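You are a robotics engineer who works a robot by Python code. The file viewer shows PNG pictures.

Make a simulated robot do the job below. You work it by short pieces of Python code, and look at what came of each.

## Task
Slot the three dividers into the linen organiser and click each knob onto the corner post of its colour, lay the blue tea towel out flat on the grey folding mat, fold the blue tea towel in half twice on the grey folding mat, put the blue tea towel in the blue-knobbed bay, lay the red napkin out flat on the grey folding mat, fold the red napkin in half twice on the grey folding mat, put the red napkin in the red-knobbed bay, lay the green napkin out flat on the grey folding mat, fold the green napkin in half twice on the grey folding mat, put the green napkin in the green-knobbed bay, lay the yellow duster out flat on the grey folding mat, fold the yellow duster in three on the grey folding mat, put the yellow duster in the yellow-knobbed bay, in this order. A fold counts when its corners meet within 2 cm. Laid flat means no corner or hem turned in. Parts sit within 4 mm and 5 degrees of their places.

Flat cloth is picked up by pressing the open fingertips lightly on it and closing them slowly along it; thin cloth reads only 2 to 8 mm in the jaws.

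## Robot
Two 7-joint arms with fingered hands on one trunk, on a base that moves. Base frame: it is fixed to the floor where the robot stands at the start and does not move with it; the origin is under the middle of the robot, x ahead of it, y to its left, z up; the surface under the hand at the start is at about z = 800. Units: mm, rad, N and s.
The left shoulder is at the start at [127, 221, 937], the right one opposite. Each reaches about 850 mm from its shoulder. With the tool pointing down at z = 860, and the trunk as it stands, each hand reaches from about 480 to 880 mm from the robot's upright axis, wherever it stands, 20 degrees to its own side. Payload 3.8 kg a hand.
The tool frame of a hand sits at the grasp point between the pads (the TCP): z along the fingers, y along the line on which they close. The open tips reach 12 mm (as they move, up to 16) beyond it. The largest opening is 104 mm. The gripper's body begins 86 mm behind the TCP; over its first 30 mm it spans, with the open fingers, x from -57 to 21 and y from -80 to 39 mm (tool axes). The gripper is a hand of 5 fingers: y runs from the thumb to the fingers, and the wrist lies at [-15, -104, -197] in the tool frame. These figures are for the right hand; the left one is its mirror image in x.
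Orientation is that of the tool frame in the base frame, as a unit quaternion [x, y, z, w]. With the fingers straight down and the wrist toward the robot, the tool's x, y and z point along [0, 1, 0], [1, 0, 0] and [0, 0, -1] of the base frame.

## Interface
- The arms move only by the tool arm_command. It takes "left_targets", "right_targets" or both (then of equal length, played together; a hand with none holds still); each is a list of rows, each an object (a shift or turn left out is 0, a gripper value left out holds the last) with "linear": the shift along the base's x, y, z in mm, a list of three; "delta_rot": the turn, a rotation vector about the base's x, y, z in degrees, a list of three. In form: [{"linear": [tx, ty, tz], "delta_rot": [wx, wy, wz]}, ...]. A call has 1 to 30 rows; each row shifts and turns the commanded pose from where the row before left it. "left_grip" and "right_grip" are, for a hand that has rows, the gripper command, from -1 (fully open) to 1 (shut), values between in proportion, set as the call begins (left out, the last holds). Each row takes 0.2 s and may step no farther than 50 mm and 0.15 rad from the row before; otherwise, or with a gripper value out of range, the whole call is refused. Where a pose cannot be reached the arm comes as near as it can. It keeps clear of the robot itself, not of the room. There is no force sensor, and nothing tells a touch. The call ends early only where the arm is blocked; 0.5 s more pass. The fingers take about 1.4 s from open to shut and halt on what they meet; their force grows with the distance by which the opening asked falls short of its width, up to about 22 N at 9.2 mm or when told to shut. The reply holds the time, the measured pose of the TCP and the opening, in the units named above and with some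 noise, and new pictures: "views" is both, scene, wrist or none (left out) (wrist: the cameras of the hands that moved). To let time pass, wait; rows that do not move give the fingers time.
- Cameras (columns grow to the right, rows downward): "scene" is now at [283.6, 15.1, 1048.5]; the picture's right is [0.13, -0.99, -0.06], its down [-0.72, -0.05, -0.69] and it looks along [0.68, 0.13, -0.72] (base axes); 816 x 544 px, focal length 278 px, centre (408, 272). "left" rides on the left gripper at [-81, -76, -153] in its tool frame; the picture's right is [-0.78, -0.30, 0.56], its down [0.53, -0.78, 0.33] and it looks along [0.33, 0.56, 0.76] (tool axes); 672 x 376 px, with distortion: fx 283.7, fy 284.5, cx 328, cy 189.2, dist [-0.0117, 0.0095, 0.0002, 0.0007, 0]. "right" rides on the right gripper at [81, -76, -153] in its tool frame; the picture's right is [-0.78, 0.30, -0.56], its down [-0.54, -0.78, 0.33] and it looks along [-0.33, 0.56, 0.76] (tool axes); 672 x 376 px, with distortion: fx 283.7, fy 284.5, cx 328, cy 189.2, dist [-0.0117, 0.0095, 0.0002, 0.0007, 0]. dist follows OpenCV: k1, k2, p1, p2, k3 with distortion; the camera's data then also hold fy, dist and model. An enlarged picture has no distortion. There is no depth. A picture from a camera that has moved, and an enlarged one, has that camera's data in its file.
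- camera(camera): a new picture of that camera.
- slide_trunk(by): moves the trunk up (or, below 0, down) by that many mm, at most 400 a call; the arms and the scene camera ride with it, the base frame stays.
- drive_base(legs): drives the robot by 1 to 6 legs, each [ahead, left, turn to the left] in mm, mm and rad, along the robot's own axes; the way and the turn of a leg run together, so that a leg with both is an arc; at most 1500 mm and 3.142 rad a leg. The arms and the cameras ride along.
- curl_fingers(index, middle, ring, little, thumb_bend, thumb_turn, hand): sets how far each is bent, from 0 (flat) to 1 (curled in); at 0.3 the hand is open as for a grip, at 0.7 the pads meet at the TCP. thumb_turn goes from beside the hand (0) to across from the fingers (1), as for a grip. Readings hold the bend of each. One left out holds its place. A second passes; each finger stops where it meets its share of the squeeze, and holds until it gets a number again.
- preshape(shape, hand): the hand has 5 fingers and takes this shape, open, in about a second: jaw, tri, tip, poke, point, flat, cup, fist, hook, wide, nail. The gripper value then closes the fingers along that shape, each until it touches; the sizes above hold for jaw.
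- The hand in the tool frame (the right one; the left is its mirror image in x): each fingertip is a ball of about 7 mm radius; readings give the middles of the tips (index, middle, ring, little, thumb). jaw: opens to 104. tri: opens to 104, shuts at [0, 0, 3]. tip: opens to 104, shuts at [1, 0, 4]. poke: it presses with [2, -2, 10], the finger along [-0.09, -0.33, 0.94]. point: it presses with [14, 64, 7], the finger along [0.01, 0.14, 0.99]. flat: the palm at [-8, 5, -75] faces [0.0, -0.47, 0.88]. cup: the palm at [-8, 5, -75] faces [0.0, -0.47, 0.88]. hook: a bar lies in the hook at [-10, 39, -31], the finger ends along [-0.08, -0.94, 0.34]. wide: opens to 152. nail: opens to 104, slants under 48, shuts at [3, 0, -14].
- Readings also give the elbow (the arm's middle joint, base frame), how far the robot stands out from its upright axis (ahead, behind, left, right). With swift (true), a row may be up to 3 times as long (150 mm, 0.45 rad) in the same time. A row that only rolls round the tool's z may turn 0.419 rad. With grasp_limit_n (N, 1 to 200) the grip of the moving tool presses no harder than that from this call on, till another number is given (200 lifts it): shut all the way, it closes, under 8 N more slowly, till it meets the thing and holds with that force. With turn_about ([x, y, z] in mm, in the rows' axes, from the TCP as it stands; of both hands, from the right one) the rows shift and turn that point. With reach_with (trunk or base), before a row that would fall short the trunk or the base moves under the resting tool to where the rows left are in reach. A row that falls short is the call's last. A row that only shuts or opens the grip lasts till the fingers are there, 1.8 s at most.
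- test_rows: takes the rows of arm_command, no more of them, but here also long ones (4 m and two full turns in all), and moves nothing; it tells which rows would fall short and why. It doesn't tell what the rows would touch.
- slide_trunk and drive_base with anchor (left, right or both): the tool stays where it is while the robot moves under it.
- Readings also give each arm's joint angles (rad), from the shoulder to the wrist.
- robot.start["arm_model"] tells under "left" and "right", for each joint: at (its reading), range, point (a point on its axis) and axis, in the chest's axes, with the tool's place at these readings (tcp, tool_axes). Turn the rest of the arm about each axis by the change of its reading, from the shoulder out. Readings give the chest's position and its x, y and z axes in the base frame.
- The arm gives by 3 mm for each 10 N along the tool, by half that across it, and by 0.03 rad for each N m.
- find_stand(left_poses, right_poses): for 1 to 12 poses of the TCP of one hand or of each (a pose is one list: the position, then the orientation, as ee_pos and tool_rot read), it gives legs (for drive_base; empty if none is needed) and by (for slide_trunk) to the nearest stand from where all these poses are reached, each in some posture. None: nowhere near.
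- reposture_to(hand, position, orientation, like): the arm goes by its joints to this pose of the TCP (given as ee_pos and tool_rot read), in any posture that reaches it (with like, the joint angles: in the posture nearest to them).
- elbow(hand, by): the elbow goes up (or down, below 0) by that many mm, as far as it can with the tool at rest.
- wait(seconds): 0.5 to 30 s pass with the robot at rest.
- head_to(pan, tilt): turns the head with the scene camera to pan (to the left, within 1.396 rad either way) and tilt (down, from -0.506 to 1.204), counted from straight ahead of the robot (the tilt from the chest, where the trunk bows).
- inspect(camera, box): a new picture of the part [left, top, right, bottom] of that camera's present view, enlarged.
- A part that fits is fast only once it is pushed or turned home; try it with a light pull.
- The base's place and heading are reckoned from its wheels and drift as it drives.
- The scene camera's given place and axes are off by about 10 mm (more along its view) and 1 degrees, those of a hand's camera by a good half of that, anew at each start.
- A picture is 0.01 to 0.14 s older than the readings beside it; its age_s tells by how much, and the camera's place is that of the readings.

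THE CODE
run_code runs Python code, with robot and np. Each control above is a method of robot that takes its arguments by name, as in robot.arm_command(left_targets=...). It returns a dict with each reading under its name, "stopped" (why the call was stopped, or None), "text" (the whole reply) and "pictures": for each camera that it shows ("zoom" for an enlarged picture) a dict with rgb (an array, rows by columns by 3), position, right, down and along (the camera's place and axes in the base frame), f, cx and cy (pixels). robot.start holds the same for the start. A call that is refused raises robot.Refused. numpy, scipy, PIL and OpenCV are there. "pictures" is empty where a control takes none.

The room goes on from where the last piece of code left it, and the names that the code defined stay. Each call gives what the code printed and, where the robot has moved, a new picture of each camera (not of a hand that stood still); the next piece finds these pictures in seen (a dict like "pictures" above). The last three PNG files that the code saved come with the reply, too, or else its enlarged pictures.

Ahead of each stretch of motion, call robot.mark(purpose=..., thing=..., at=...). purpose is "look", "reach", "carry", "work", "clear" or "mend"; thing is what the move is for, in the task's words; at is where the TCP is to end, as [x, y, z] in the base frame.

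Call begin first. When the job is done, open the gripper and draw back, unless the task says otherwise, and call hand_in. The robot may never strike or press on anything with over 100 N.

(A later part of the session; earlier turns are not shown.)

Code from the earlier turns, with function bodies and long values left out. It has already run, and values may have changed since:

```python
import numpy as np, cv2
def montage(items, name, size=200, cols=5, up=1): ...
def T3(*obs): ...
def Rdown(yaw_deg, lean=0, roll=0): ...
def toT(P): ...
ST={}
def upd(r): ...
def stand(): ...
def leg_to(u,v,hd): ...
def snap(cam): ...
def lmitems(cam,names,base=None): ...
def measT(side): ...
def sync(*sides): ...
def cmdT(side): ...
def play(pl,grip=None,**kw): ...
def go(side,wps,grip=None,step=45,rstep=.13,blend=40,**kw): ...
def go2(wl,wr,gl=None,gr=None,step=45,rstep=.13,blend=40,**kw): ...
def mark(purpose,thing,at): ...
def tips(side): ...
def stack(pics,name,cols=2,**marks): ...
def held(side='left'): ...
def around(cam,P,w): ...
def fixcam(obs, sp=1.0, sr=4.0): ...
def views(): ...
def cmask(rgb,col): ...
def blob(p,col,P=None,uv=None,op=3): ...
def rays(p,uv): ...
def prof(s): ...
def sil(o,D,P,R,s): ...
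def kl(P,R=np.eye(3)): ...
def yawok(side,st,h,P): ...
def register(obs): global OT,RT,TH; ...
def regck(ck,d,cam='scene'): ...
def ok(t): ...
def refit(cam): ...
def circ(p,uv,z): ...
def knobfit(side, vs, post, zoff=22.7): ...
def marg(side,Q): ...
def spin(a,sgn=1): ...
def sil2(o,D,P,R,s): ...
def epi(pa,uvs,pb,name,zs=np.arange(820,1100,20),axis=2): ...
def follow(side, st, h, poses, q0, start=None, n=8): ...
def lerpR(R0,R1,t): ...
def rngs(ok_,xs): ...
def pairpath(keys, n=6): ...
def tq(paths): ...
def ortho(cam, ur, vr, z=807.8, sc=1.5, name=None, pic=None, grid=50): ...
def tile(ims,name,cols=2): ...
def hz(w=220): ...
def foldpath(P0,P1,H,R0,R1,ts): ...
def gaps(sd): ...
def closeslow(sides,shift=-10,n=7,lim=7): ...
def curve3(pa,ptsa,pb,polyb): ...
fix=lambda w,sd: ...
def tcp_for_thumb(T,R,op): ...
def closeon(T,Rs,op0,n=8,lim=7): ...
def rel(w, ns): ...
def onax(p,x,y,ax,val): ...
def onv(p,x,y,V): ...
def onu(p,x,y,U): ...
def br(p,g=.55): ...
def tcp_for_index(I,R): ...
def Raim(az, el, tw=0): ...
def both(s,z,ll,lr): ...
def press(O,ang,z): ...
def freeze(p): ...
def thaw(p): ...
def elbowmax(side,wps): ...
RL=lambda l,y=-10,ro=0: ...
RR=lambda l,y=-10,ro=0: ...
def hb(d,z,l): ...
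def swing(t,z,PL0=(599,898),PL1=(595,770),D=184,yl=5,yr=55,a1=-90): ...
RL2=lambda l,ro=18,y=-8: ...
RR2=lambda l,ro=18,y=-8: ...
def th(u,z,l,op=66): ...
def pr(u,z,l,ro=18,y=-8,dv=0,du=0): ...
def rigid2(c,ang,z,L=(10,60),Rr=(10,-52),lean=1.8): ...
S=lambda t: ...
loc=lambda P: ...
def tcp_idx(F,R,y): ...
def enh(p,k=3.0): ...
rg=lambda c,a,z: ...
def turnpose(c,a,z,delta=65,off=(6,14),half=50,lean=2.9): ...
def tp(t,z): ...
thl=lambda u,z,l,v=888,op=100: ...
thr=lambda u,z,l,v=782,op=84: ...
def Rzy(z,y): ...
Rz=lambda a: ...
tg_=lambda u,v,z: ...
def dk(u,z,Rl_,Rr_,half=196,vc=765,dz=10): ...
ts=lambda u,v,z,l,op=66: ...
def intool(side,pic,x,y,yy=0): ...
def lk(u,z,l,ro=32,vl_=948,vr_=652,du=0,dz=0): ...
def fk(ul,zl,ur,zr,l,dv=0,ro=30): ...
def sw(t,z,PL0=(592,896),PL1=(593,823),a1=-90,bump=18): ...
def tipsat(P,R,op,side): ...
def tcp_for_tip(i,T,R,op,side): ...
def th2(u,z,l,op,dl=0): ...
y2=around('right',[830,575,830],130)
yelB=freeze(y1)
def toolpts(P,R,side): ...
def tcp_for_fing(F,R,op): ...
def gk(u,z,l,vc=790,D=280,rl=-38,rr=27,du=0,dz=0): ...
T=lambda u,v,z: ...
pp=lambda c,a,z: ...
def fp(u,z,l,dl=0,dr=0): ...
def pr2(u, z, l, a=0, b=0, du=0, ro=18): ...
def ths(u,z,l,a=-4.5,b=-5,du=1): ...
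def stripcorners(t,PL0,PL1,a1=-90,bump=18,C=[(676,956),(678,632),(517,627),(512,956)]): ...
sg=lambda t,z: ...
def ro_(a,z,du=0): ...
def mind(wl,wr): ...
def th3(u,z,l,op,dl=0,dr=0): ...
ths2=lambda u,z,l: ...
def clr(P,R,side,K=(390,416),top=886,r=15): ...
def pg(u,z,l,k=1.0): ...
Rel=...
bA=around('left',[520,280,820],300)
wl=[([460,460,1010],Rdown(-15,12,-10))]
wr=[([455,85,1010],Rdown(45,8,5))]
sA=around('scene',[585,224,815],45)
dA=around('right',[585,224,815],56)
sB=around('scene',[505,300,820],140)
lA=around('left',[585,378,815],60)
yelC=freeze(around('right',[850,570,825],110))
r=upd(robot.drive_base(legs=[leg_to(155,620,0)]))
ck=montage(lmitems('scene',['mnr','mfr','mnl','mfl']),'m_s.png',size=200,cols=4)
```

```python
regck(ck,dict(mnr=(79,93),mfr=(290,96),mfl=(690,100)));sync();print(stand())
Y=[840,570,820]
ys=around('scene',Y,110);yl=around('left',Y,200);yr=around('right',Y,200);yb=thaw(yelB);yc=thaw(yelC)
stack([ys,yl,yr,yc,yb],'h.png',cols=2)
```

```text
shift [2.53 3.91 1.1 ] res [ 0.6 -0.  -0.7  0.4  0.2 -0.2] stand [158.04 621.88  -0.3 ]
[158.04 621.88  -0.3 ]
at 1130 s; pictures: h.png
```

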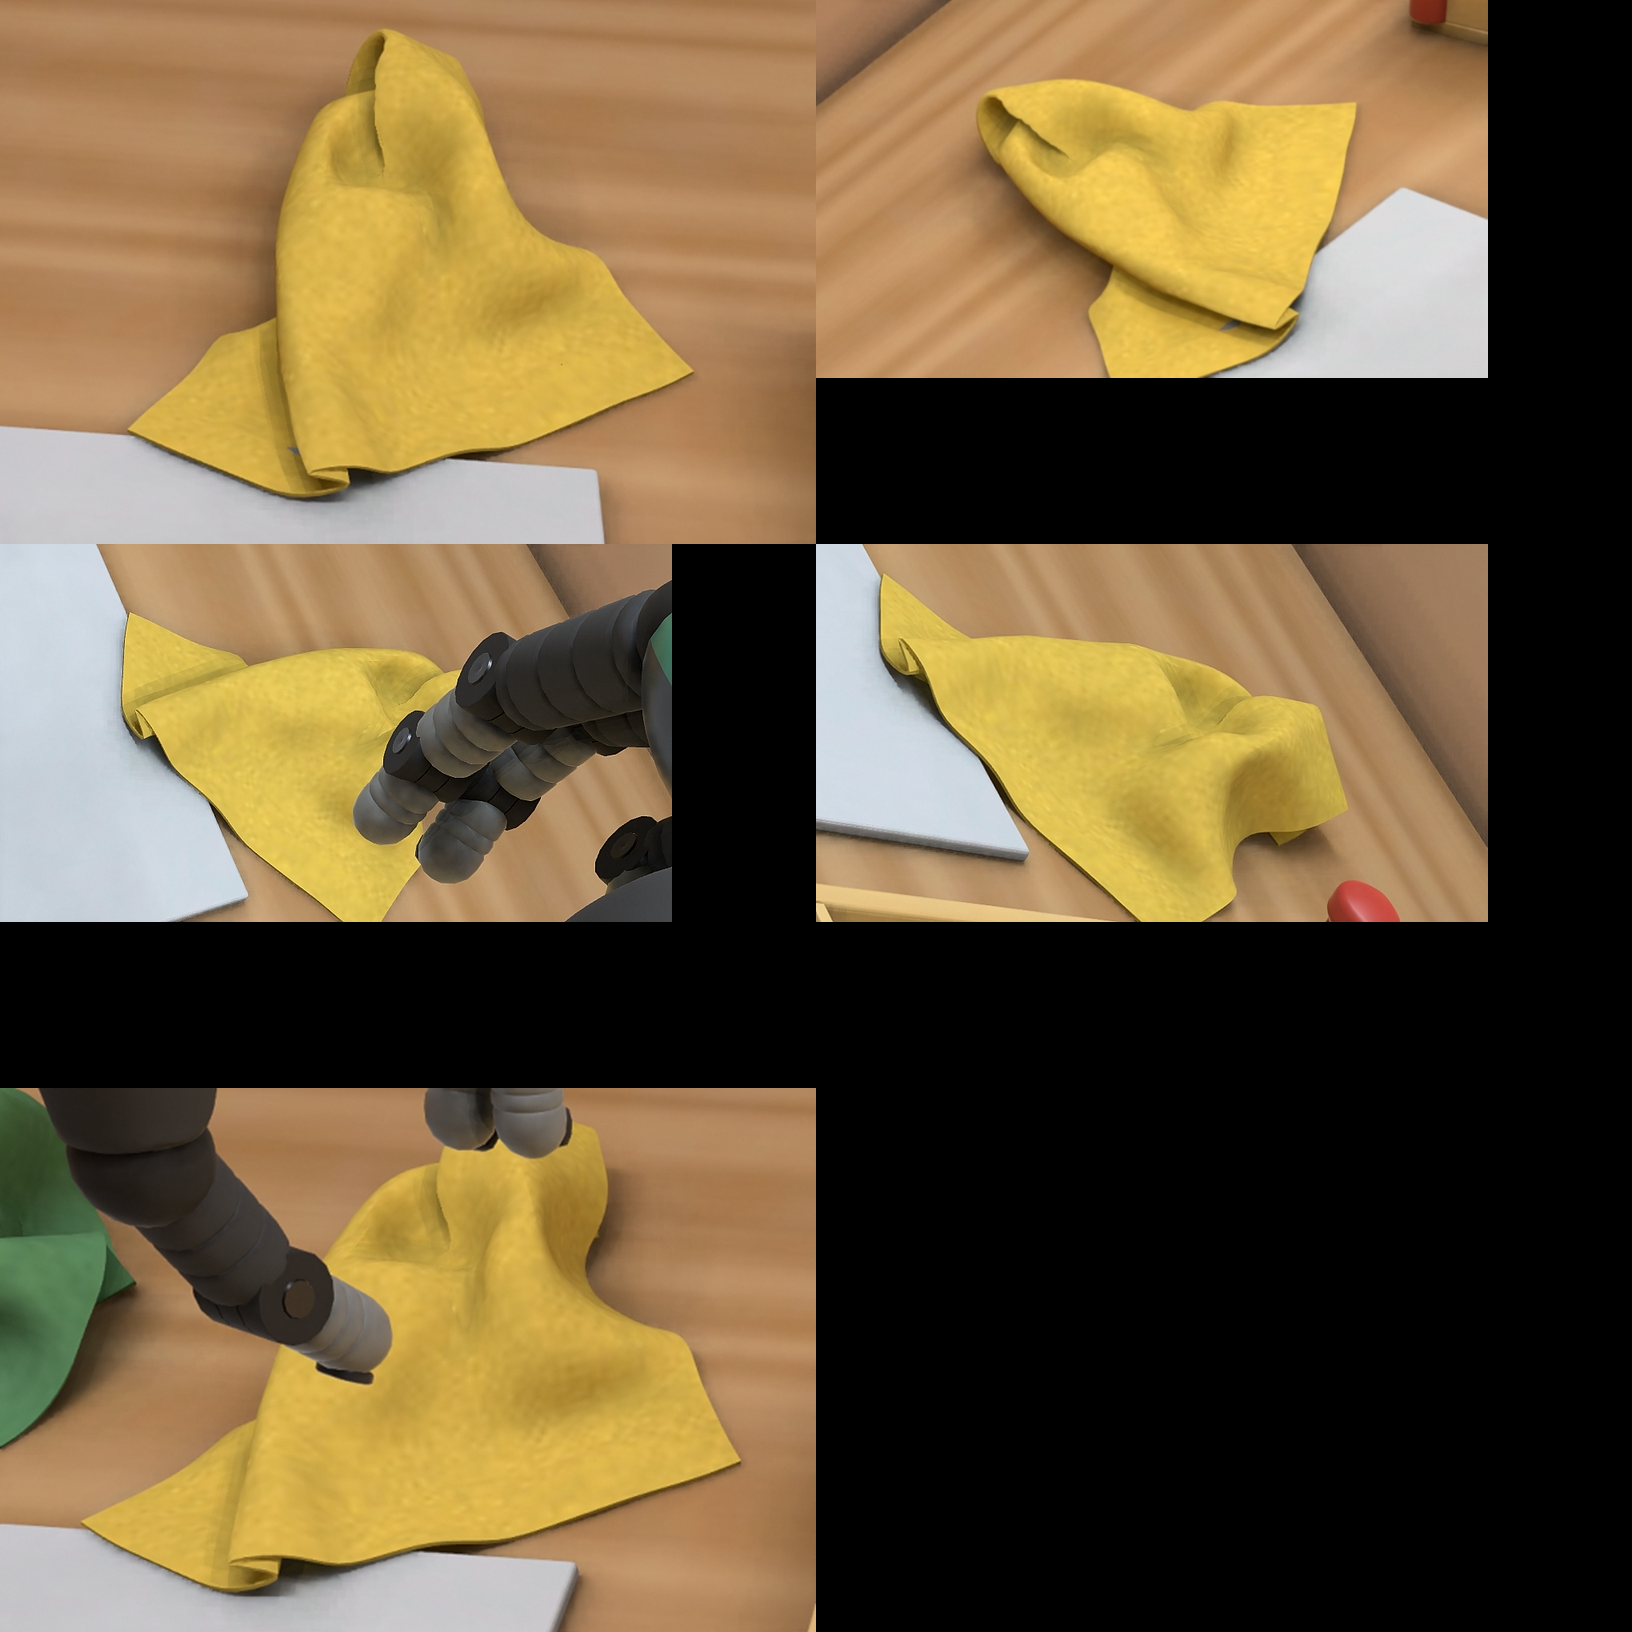

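```python
def frz_like(p,ref):
    Bx=np.array([ref[k] for k in ('right','down','along')]).T;Tx=np.array(ref['_T'][1]).T;M=Tx@np.linalg.inv(Bx)
    q=dict(p);q['_T']=(ref['_T'][0]+M@(np.array(p['position'])-np.array(ref['position'])),[M@np.array(p[k]) for k in ('right','down','along')]);return q
y2t=thaw(frz_like(y2,yelB))
print('C',T3((yc,531,263),(y2t,630,255)),'D',T3((yc,464,300),(y2t,558,290)))
print('apex',T3((yc,500,162),(y2t,591,148),(ys,385,30)))
print('A',T3((ys,128,430),(yr,129,69),(yc,68,30),(yb,82,434)),'B',T3((ys,693,371),(yl,541,102),(yb,741,374)))
print('pleat top',T3((ys,309,474),(yl,462,328),(yr,139,166),(yb,230,473)),'pleat low',T3((ys,349,483),(yl,483,314),(yr,143,193)))
_=curve3(ys,[(345,468),(385,471),(420,462),(450,452),(510,447),(600,410)],yl,[(462,328),(475,300),(486,285),(497,252),(512,225),(528,170),(541,102)])
z1=around('scene',[765,590,815],50);z2=around('left',[765,590,815],70);z3=around('right',[765,590,815],70)
stack([z1,z2,z3],'h.png',cols=2)
```

```text
C (array([968.42, 562.43, 817.24]), [0.6, 0.6]) D (array([936.02, 555.52, 797.47]), [1.0, 1.0])
apex (array([938.12, 582.33, 848.52]), [2.4, 2.4, 0.6])
A (array([767.65, 658.91, 808.95]), [1.3, 1.8, 1.0, 1.3]) B (array([818.98, 474.85, 805.05]), [0.9, 0.7, 0.5])
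pleat top (array([744.41, 601.16, 820.73]), [1.6, 0.8, 1.6, 1.0]) pleat low (array([744.52, 589.3 , 816.84]), [1.2, 0.9, 1.7])
(345, 468) [  0. 471. 309.] [748.  591.8 820.8]
(385, 471) [  0. 480. 294.] [756.6 578.4 811.8]
(420, 462) [  0. 491. 271.] [761.3 567.5 812.2]
(450, 452) [  0. 497. 252.] [766.8 558.  811.9]
(510, 447) [  0. 513. 223.] [777.7 537.6 805.2]
(600, 410) [  0. 529. 164.] [795.5 508.3 806.6]
at 1130 s; pictures: h.png
```

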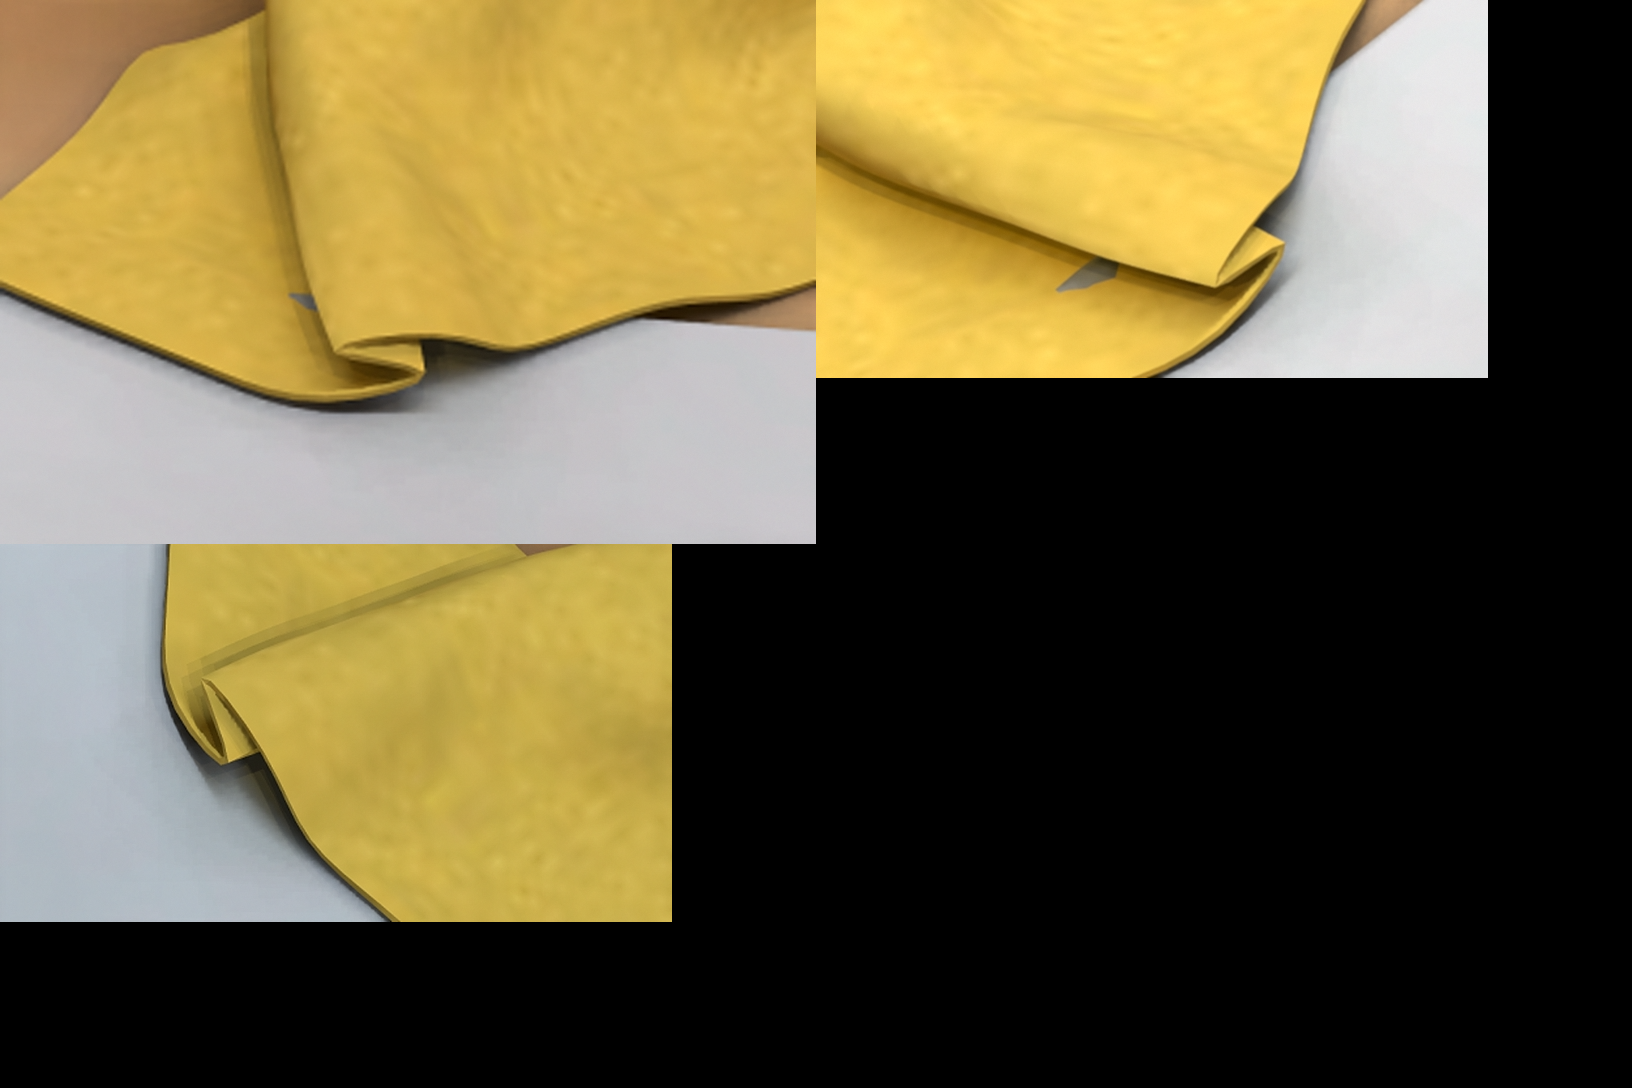

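```python
_=curve3(ys,[(300,450),(290,420),(283,380),(279,330),(277,270),(282,210)],yl,[(462,328),(430,318),(400,308),(370,297),(340,284),(310,269),(280,249),(250,228),(220,203)])
print('top silhouette from right')
_=curve3(yr,[(139,166),(180,148),(230,127),(280,111),(330,105)],yl,[(462,328),(430,312),(400,298),(370,284),(340,268),(310,250),(280,228),(250,205),(220,180)])
z2=around('left',[800,610,820],110);stack([br(z2,.7)],'h.png',cols=1)
```

```text
(300, 450) [  0. 441. 321.] [748.1 606.2 827.2]
(290, 420) [  0. 410. 311.] [759.3 609.6 828.6]
(283, 380) [  0. 369. 296.] [777.9 612.1 827.4]
(279, 330) [  0. 322. 275.] [801.6 613.9 826.7]
(277, 270) [  0. 279. 248.] [825.  615.7 831.5]
(282, 210) [  0. 239. 219.] [850.6 615.  835.6]
top silhouette from right
(139, 166) [  0. 462. 328.] [744.5 599.9 819.7]
(180, 148) [  0. 412. 304.] [764.3 603.6 824. ]
(230, 127) [  0. 352. 275.] [790.3 608.2 829.2]
(280, 111) [  0. 300. 243.] [816.8 610.3 834.8]
(330, 105) [  0. 258. 211.] [844.5 608.6 838.1]
at 1130 s; pictures: h.png
```

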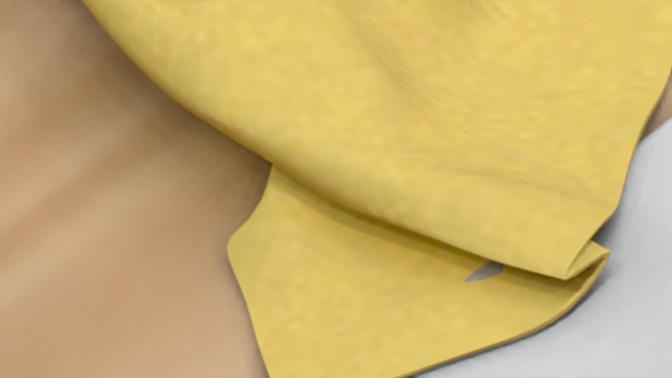

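```python
Ry=Rdown(-85,26,16);op=44
T0=np.array([794,640,820.]);T1=np.array([797,605,816.5])
P0=tcp_for_thumb(T0,Ry,op);P1=tcp_for_thumb(T1,Ry,op)
print(P0,toolpts(P0,Ry,'left'),tipsat(P1,Ry,op,'left'))
w=[(P0+[-25,45,70],lerpR(cmdT('left')[1],Ry,.8)),(P0,Ry)]
lift=[([790,610,880],Rdown(-75,20,14)),([745,640,990],Rdown(-40,12,8)),([700,660,1075],Rdown(-8,8,5))]
print(tq({'left':w+[(P1,Ry)]+lift}), elbowmax('left',w+lift).max())
mark('reach','yellow duster',P1)
r=go('left',w,grip=op,step=35,blend=40)
print(np.round(toT(tips('left')),1)[[0,1,4]],ST['stands out'])
a=around('left',[797,612,822],200);b=around('right',[797,612,822],110);c=around('scene',[797,612,822],70)
stack([br(a,.8),br(b,.8),br(c,.8)],'h.png',cols=2)
```

```text
[795.47 614.66 835.26] {'cam': array([665., 727., 914.]), 'wrist': array([740., 789., 964.]), 'ring': array([825., 633., 890.]), 'thenar': array([770., 696., 864.])} [[796.  551.3 840.4]
 [812.4 554.4 843.7]
 [797.  605.  816.5]]
every row is in reach 409.0
[[791.7 585.4 843. ]
 [807.6 589.7 848. ]
 [794.2 640.  820. ]] [682.0, 357.0, 354.0, 558.0]
at 1133 s; pictures: scene, left, h.png
```

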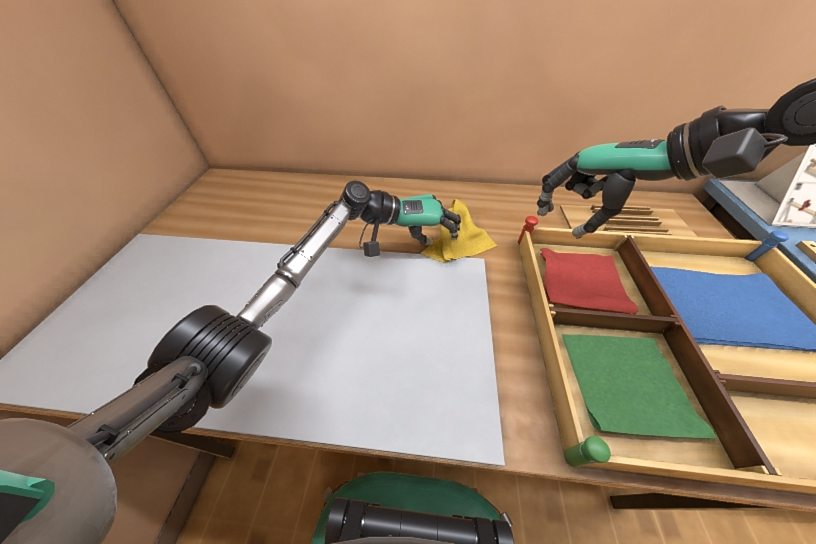

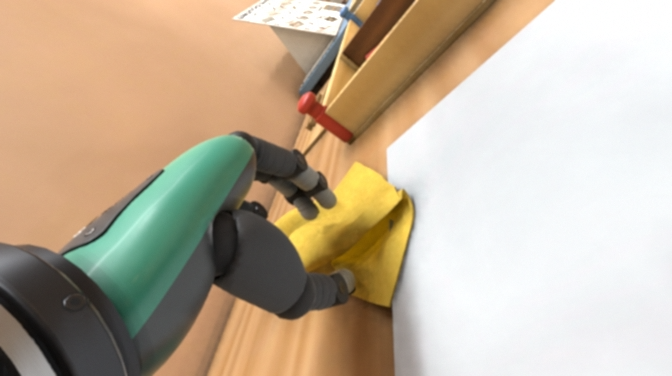

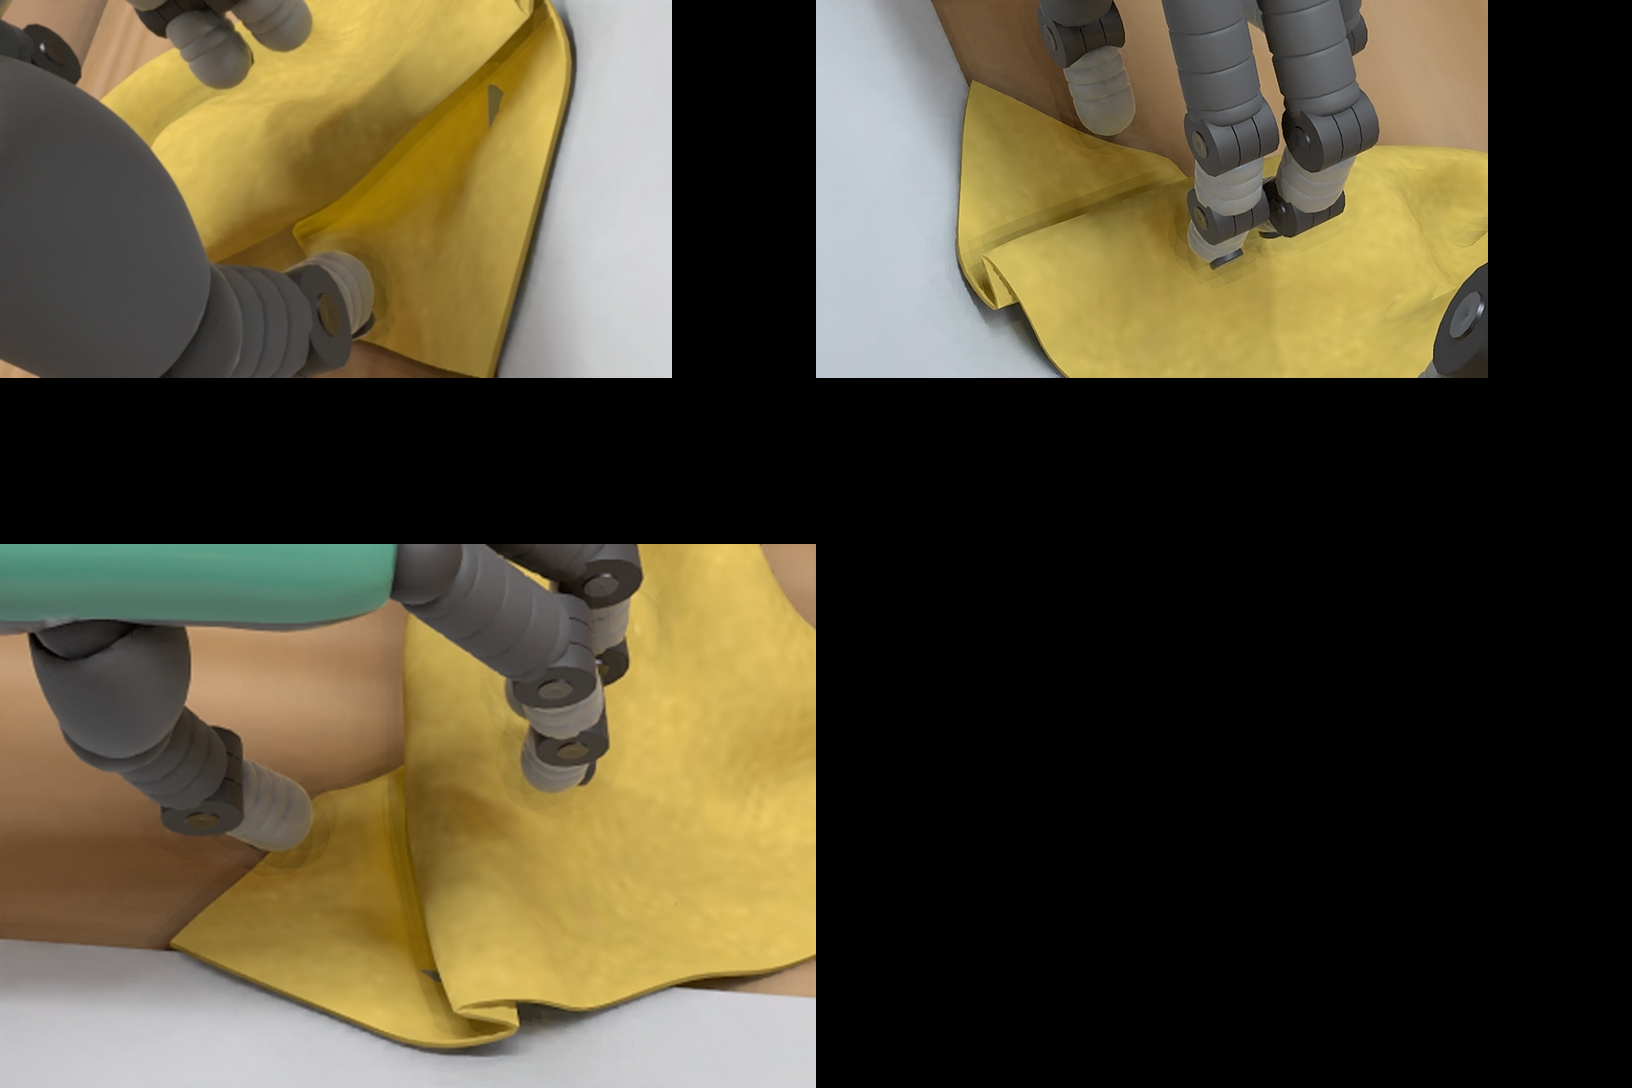

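```python
r=go('left',[(tcp_for_thumb([795,622,819],Ry,op),Ry),(tcp_for_thumb([795,605,817.5],Ry,op),Ry)],step=9,blend=5)
a0=around('left',[797,606,822],160)
r=closeon({'left':[795,603,819]},{'left':Ry},op,n=6,lim=12)
r=play({'left':[cmdT('left')]*3},{'left':0},grasp_limit_n=12)
print(gaps('left'),measT('left')[0])
a=around('left',[797,600,824],160);b=around('right',[797,600,822],110);c=around('scene',[797,600,822],70)
stack([br(a0,.8),br(a,.8),br(b,.8),br(c,.8)],'h.png',cols=2)
```

```text
[17.3 15.8] [794.03 596.78 825.1 ]
at 1138 s; pictures: scene, left, h.png
```

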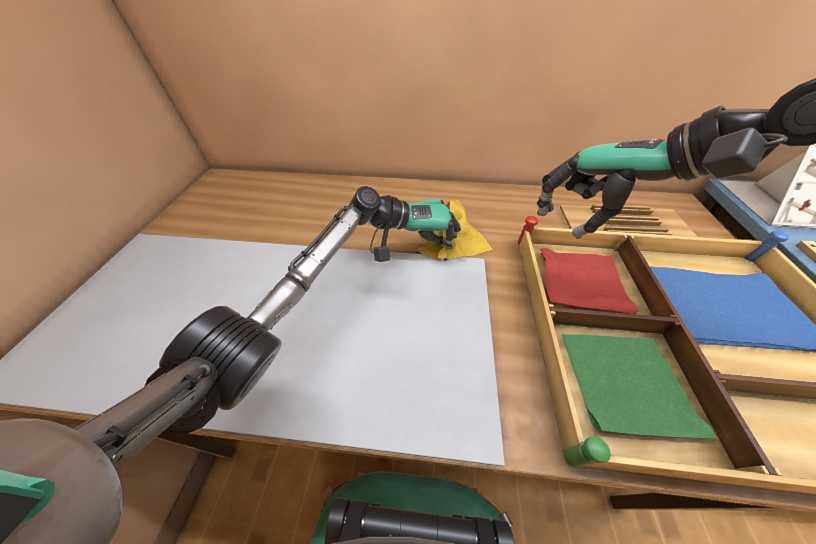

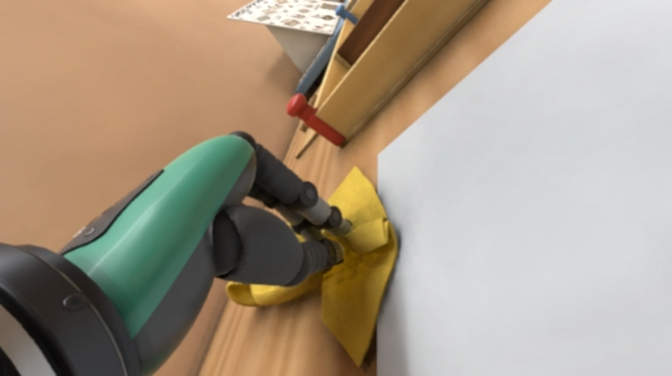

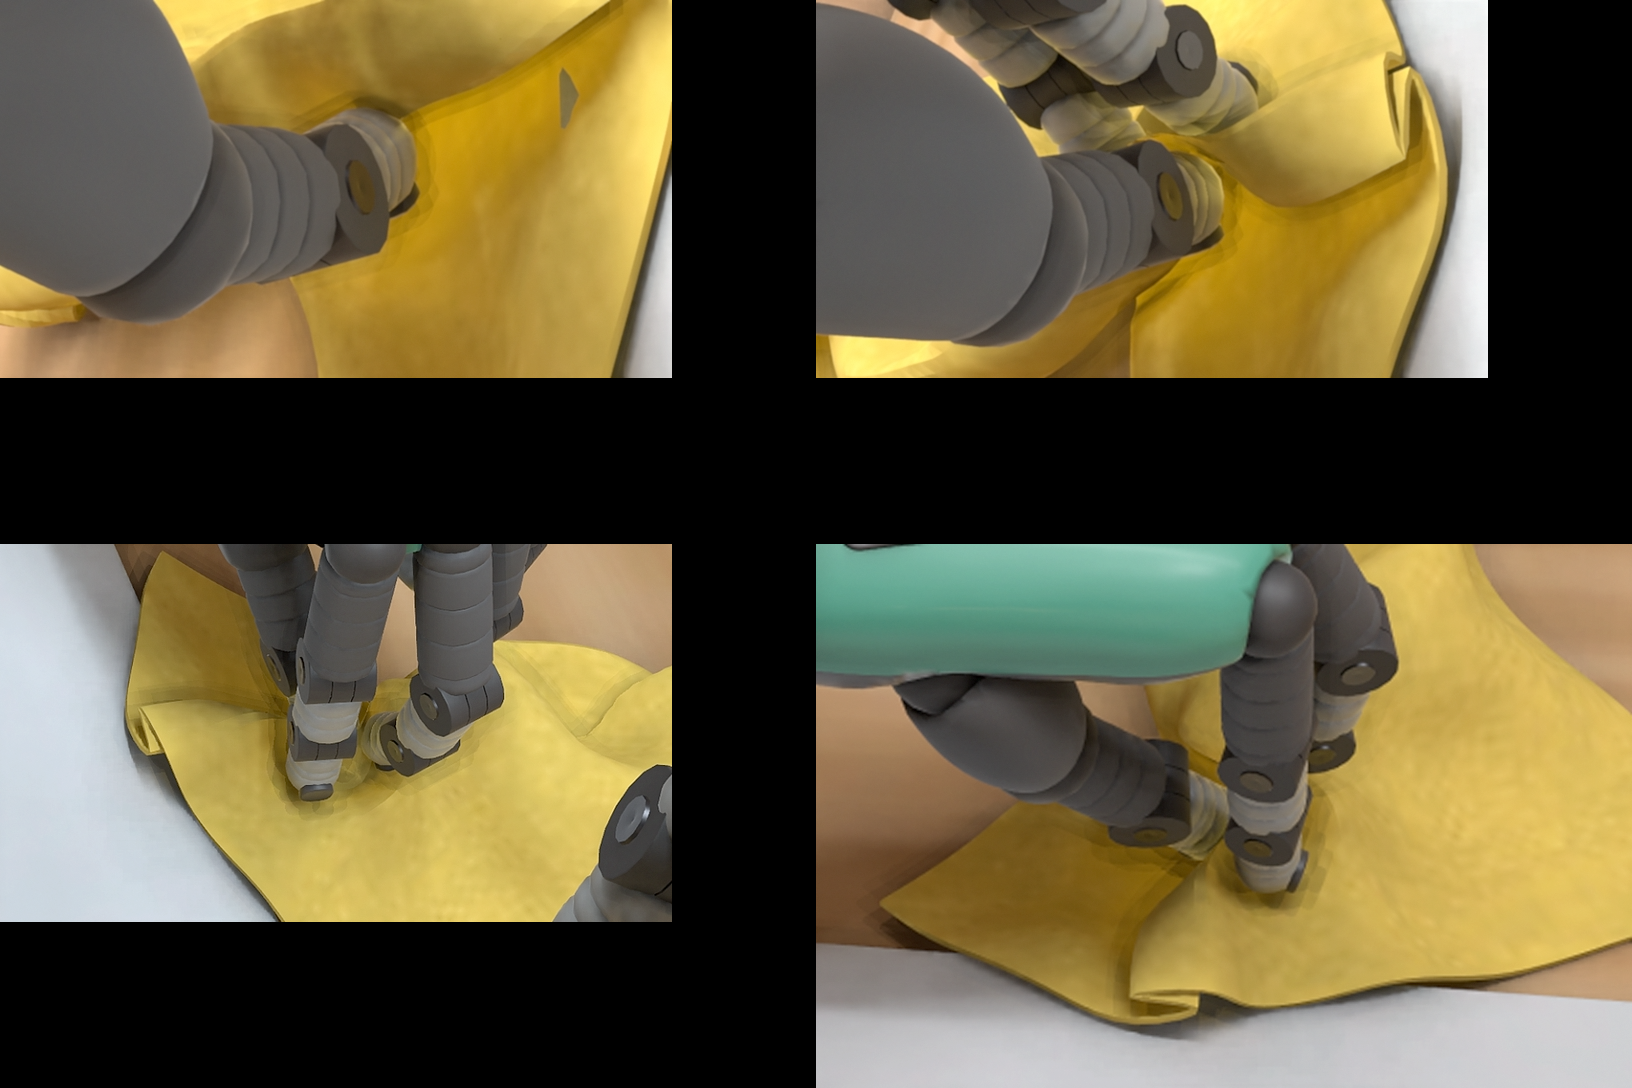

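```python
mark('carry','yellow duster',[700,660,1075])
r=go('left',lift,step=22,blend=40)
print(gaps('left'),ST['stands out'])
upd(robot.wait(seconds=1.0))
Pl=measT('left')[0]
s=around('scene',Pl+[0,0,-110],330);b=snap('right');a=around('left',Pl+[0,0,-60],380)
stack([s,b,a],'h.png',cols=2)
```

```text
[15.6 15.6] [583.0, 357.0, 354.0, 558.0]
at 1142 s; pictures: scene, left, h.png
```

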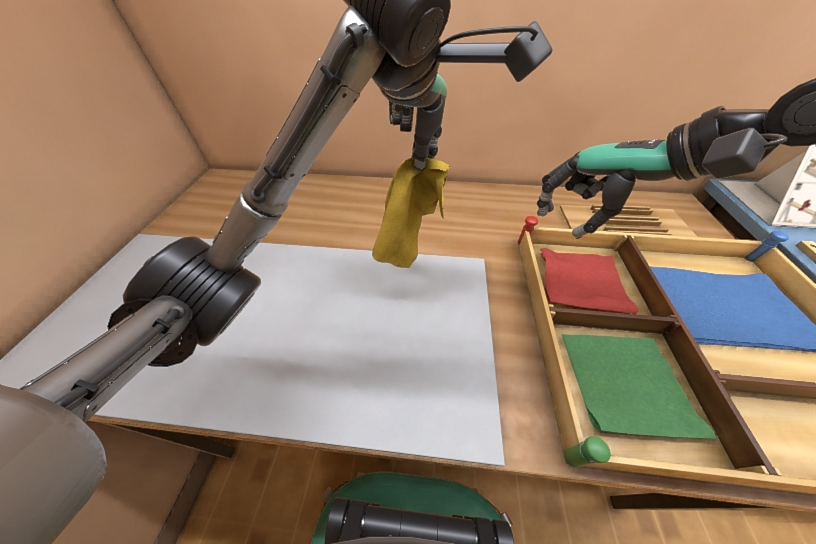

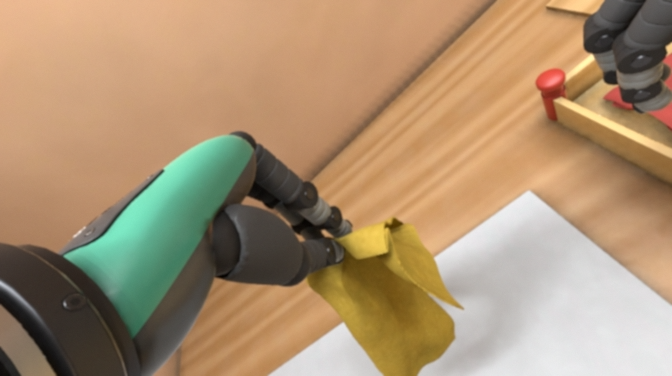

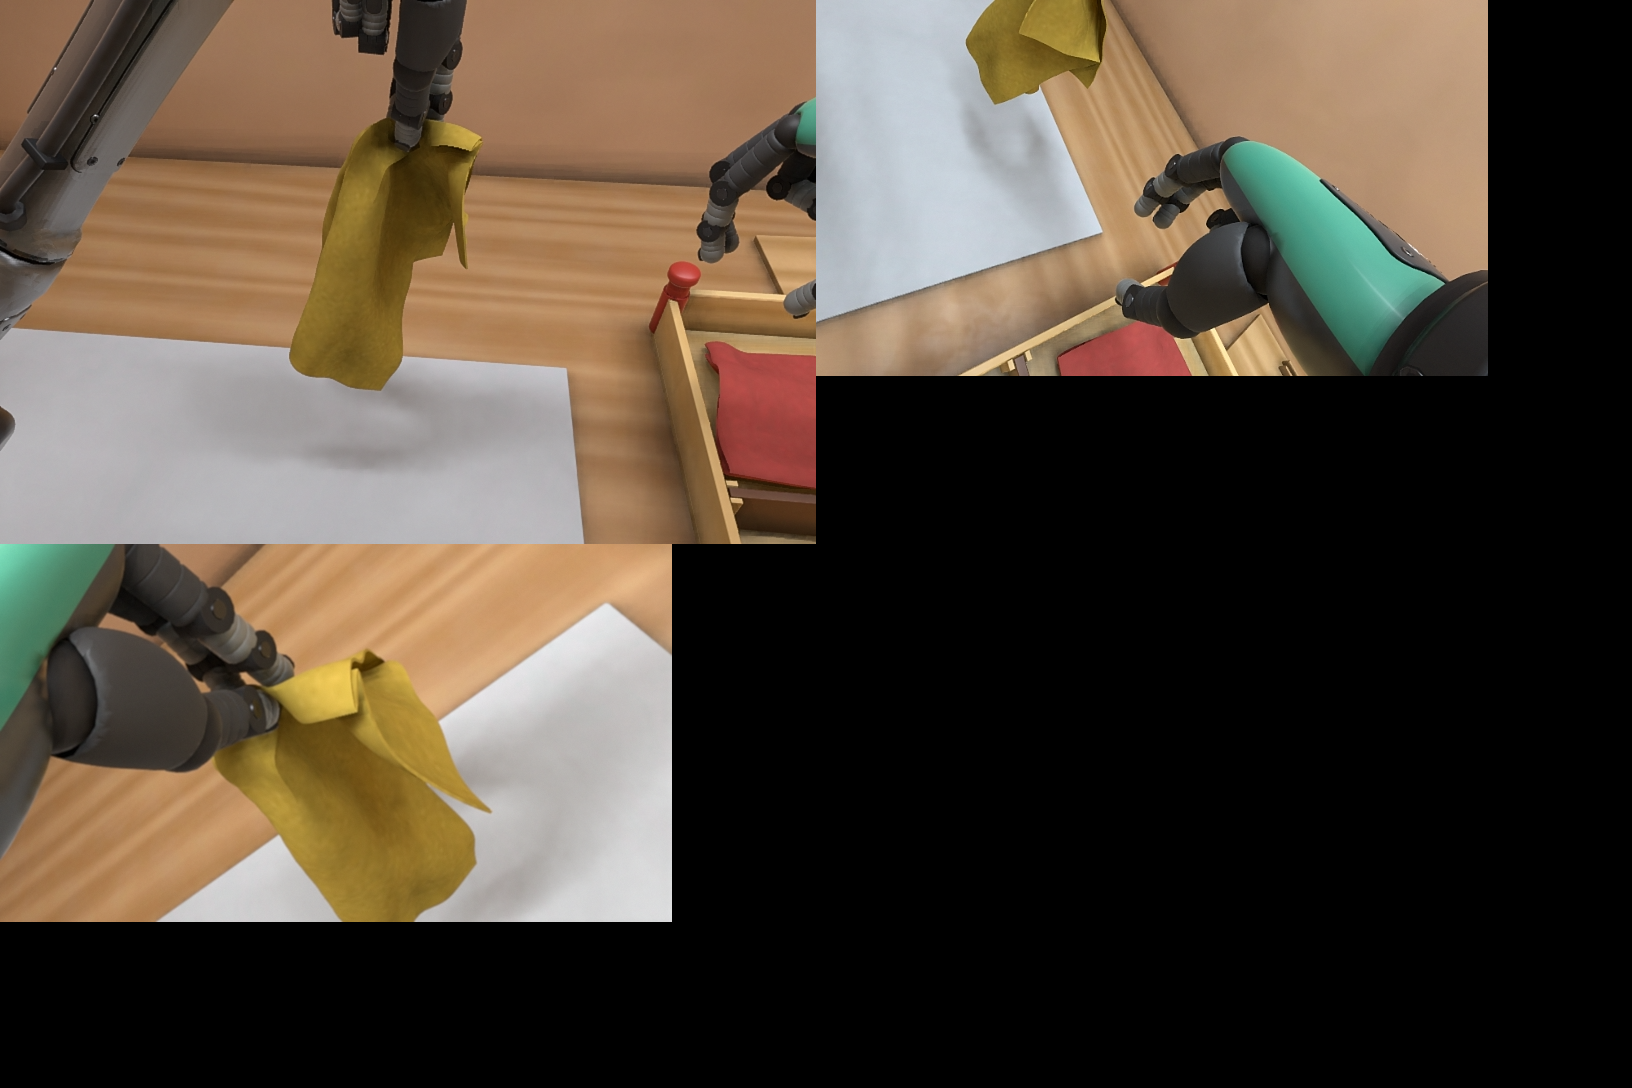

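```python
print('A',T3((s,466,268),(a,491,268),(b,284,65)))
print('D',T3((s,381,390),(a,476,318),(b,179,103)))
print('B',T3((s,443,256),(b,273,87)))
Dc=T3((s,381,390),(a,476,318),(b,179,103))[0]
s1=around('scene',Dc+[0,20,30],110);a1=around('left',Dc+[0,20,20],150);b1=around('right',Dc+[20,20,20],200)
stack([br(s1,.7),br(a1,.7),br(b1,.7)],'h.png',cols=2)
```

```text
A (array([ 665.67,  613.68, 1008.62]), [11.3, 27.1, 36.2])
D (array([653.53, 673.91, 886.29]), [1.0, 1.2, 0.6])
B (array([729.42, 635.82, 958.09]), [0.5, 0.5])
at 1142 s; pictures: h.png
```

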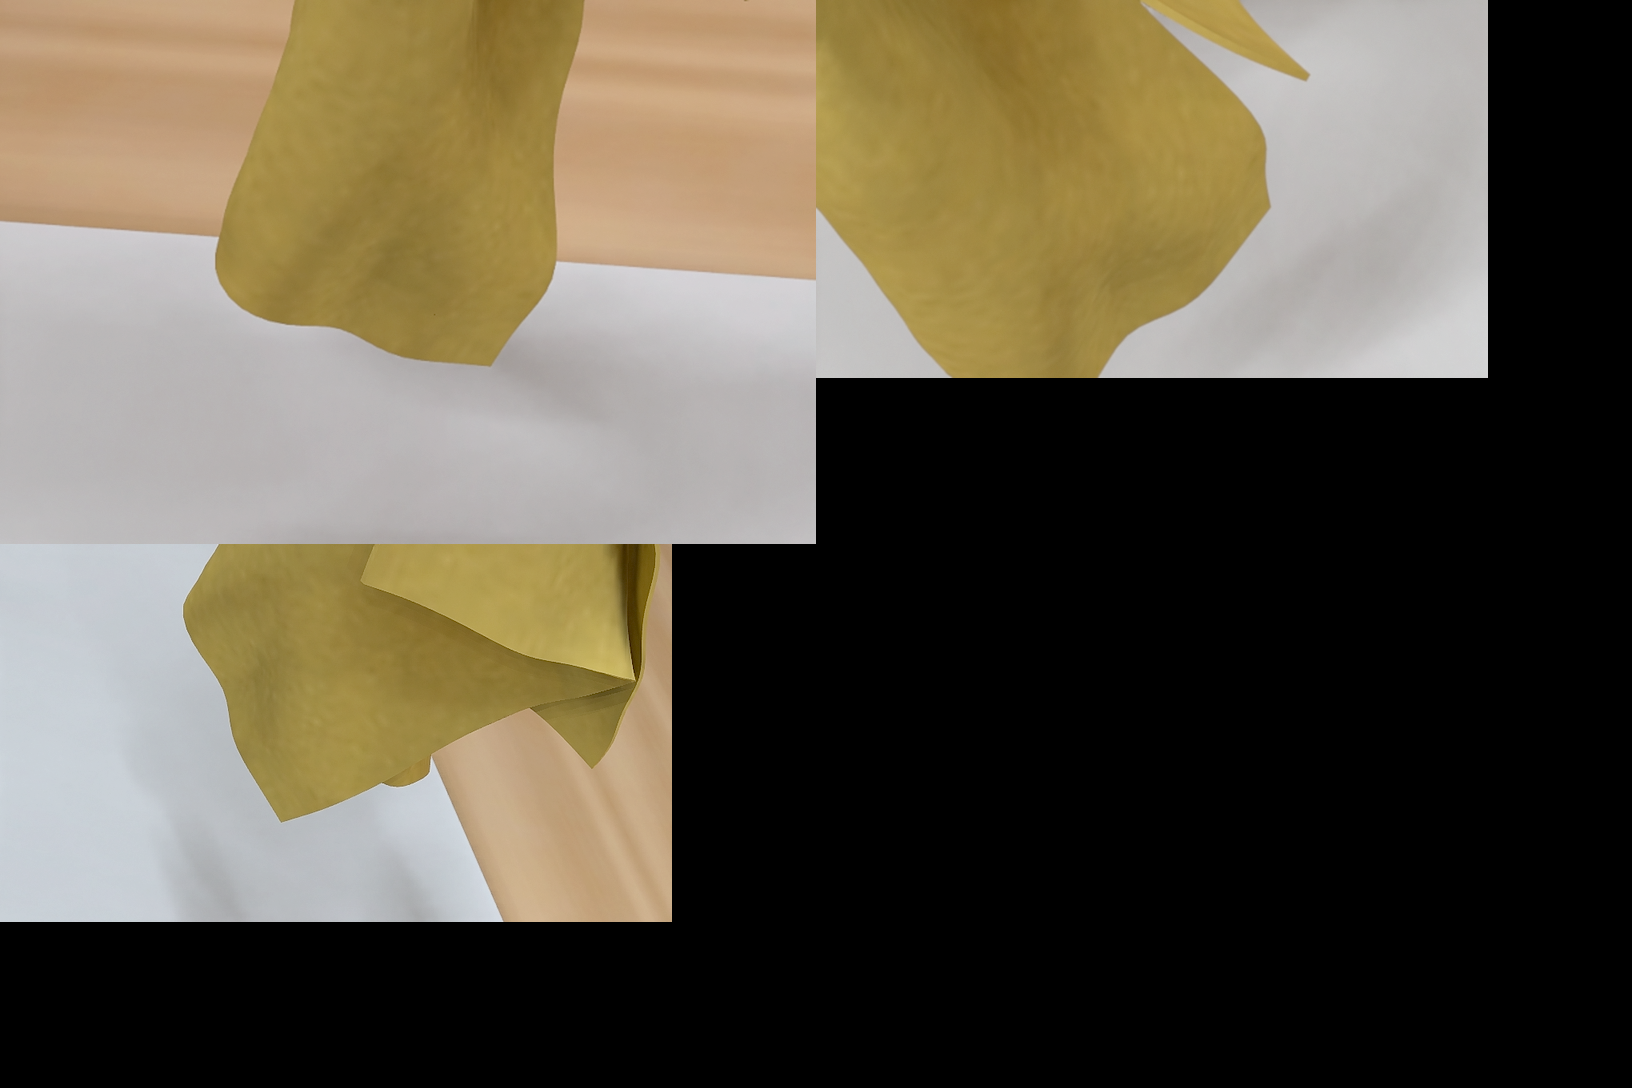

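```python
print('A',T3((s,466,268),(a,491,268),(b,203,33)))
Dc=T3((s1,491,366),(a1,455,208),(b1,281,278));print(Dc)
H1=curve3(b1,[(320,266),(360,250),(400,229),(450,200),(530,164)],s1,[(491,366),(510,333),(532,303),(552,278),(557,240),(554,160),(565,80),(582,20)])
H2=curve3(b1,[(260,245),(236,198),(226,152),(205,115)],s1,[(491,366),(440,362),(400,357),(365,340),(335,328),(270,322),(225,290)])
```

```text
A (array([ 637.11,  621.02, 1018.44]), [1.9, 1.1, 1.3])
(array([653.43, 673.9 , 884.3 ]), [1.2, 0.6, 0.8])
(320, 266) [  0. 525. 313.] [661.2 666.9 897.8]
(360, 250) [  0. 556. 250.] [669.1 660.  913.3]
(400, 229) [  0. 555. 190.] [680.5 661.3 922.6]
(450, 200) [  0. 561. 110.] [693.6 661.3 937.3]
(530, 164) [  3. 582.  20.] [712.2 658.5 955.1]
(260, 245) [  0. 472. 364.] [646.2 678.6 893.9]
(236, 198) [  0. 410. 358.] [641.9 693.5 899.4]
(226, 152) [  0. 356. 336.] [641.3 706.3 906.6]
(205, 115) [  0. 327. 327.] [635.8 712.2 915.4]
at 1142 s; pictures: none, as the robot has not moved
```

```python
import inspect
print(stand()); print(measT('left'),measT('right'))
```

```text
[157.94 621.53  -0.3 ]
(array([ 697.52,  659.82, 1075.7 ]), array([[ 0.13,  0.98,  0.15],
       [ 0.99, -0.14,  0.06],
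       [ 0.08,  0.14, -0.99]])) (array([ 664.19,  442.59, 1009.1 ]), array([[-0.71,  0.7 ,  0.04],
       [ 0.7 ,  0.7 ,  0.16],
       [ 0.09,  0.14, -0.99]]))
at 1142 s; pictures: none, as the robot has not moved
```

```python
s=snap('scene');r_=snap('right');l_=snap('left')
a=around('scene',[670,660,980],260);b=around('right',[670,660,960],400)
stack([s,r_],'a.png',2);stack([a,b],'b.png',2)
```

```text
at 1142 s; pictures: a.png, b.png
```

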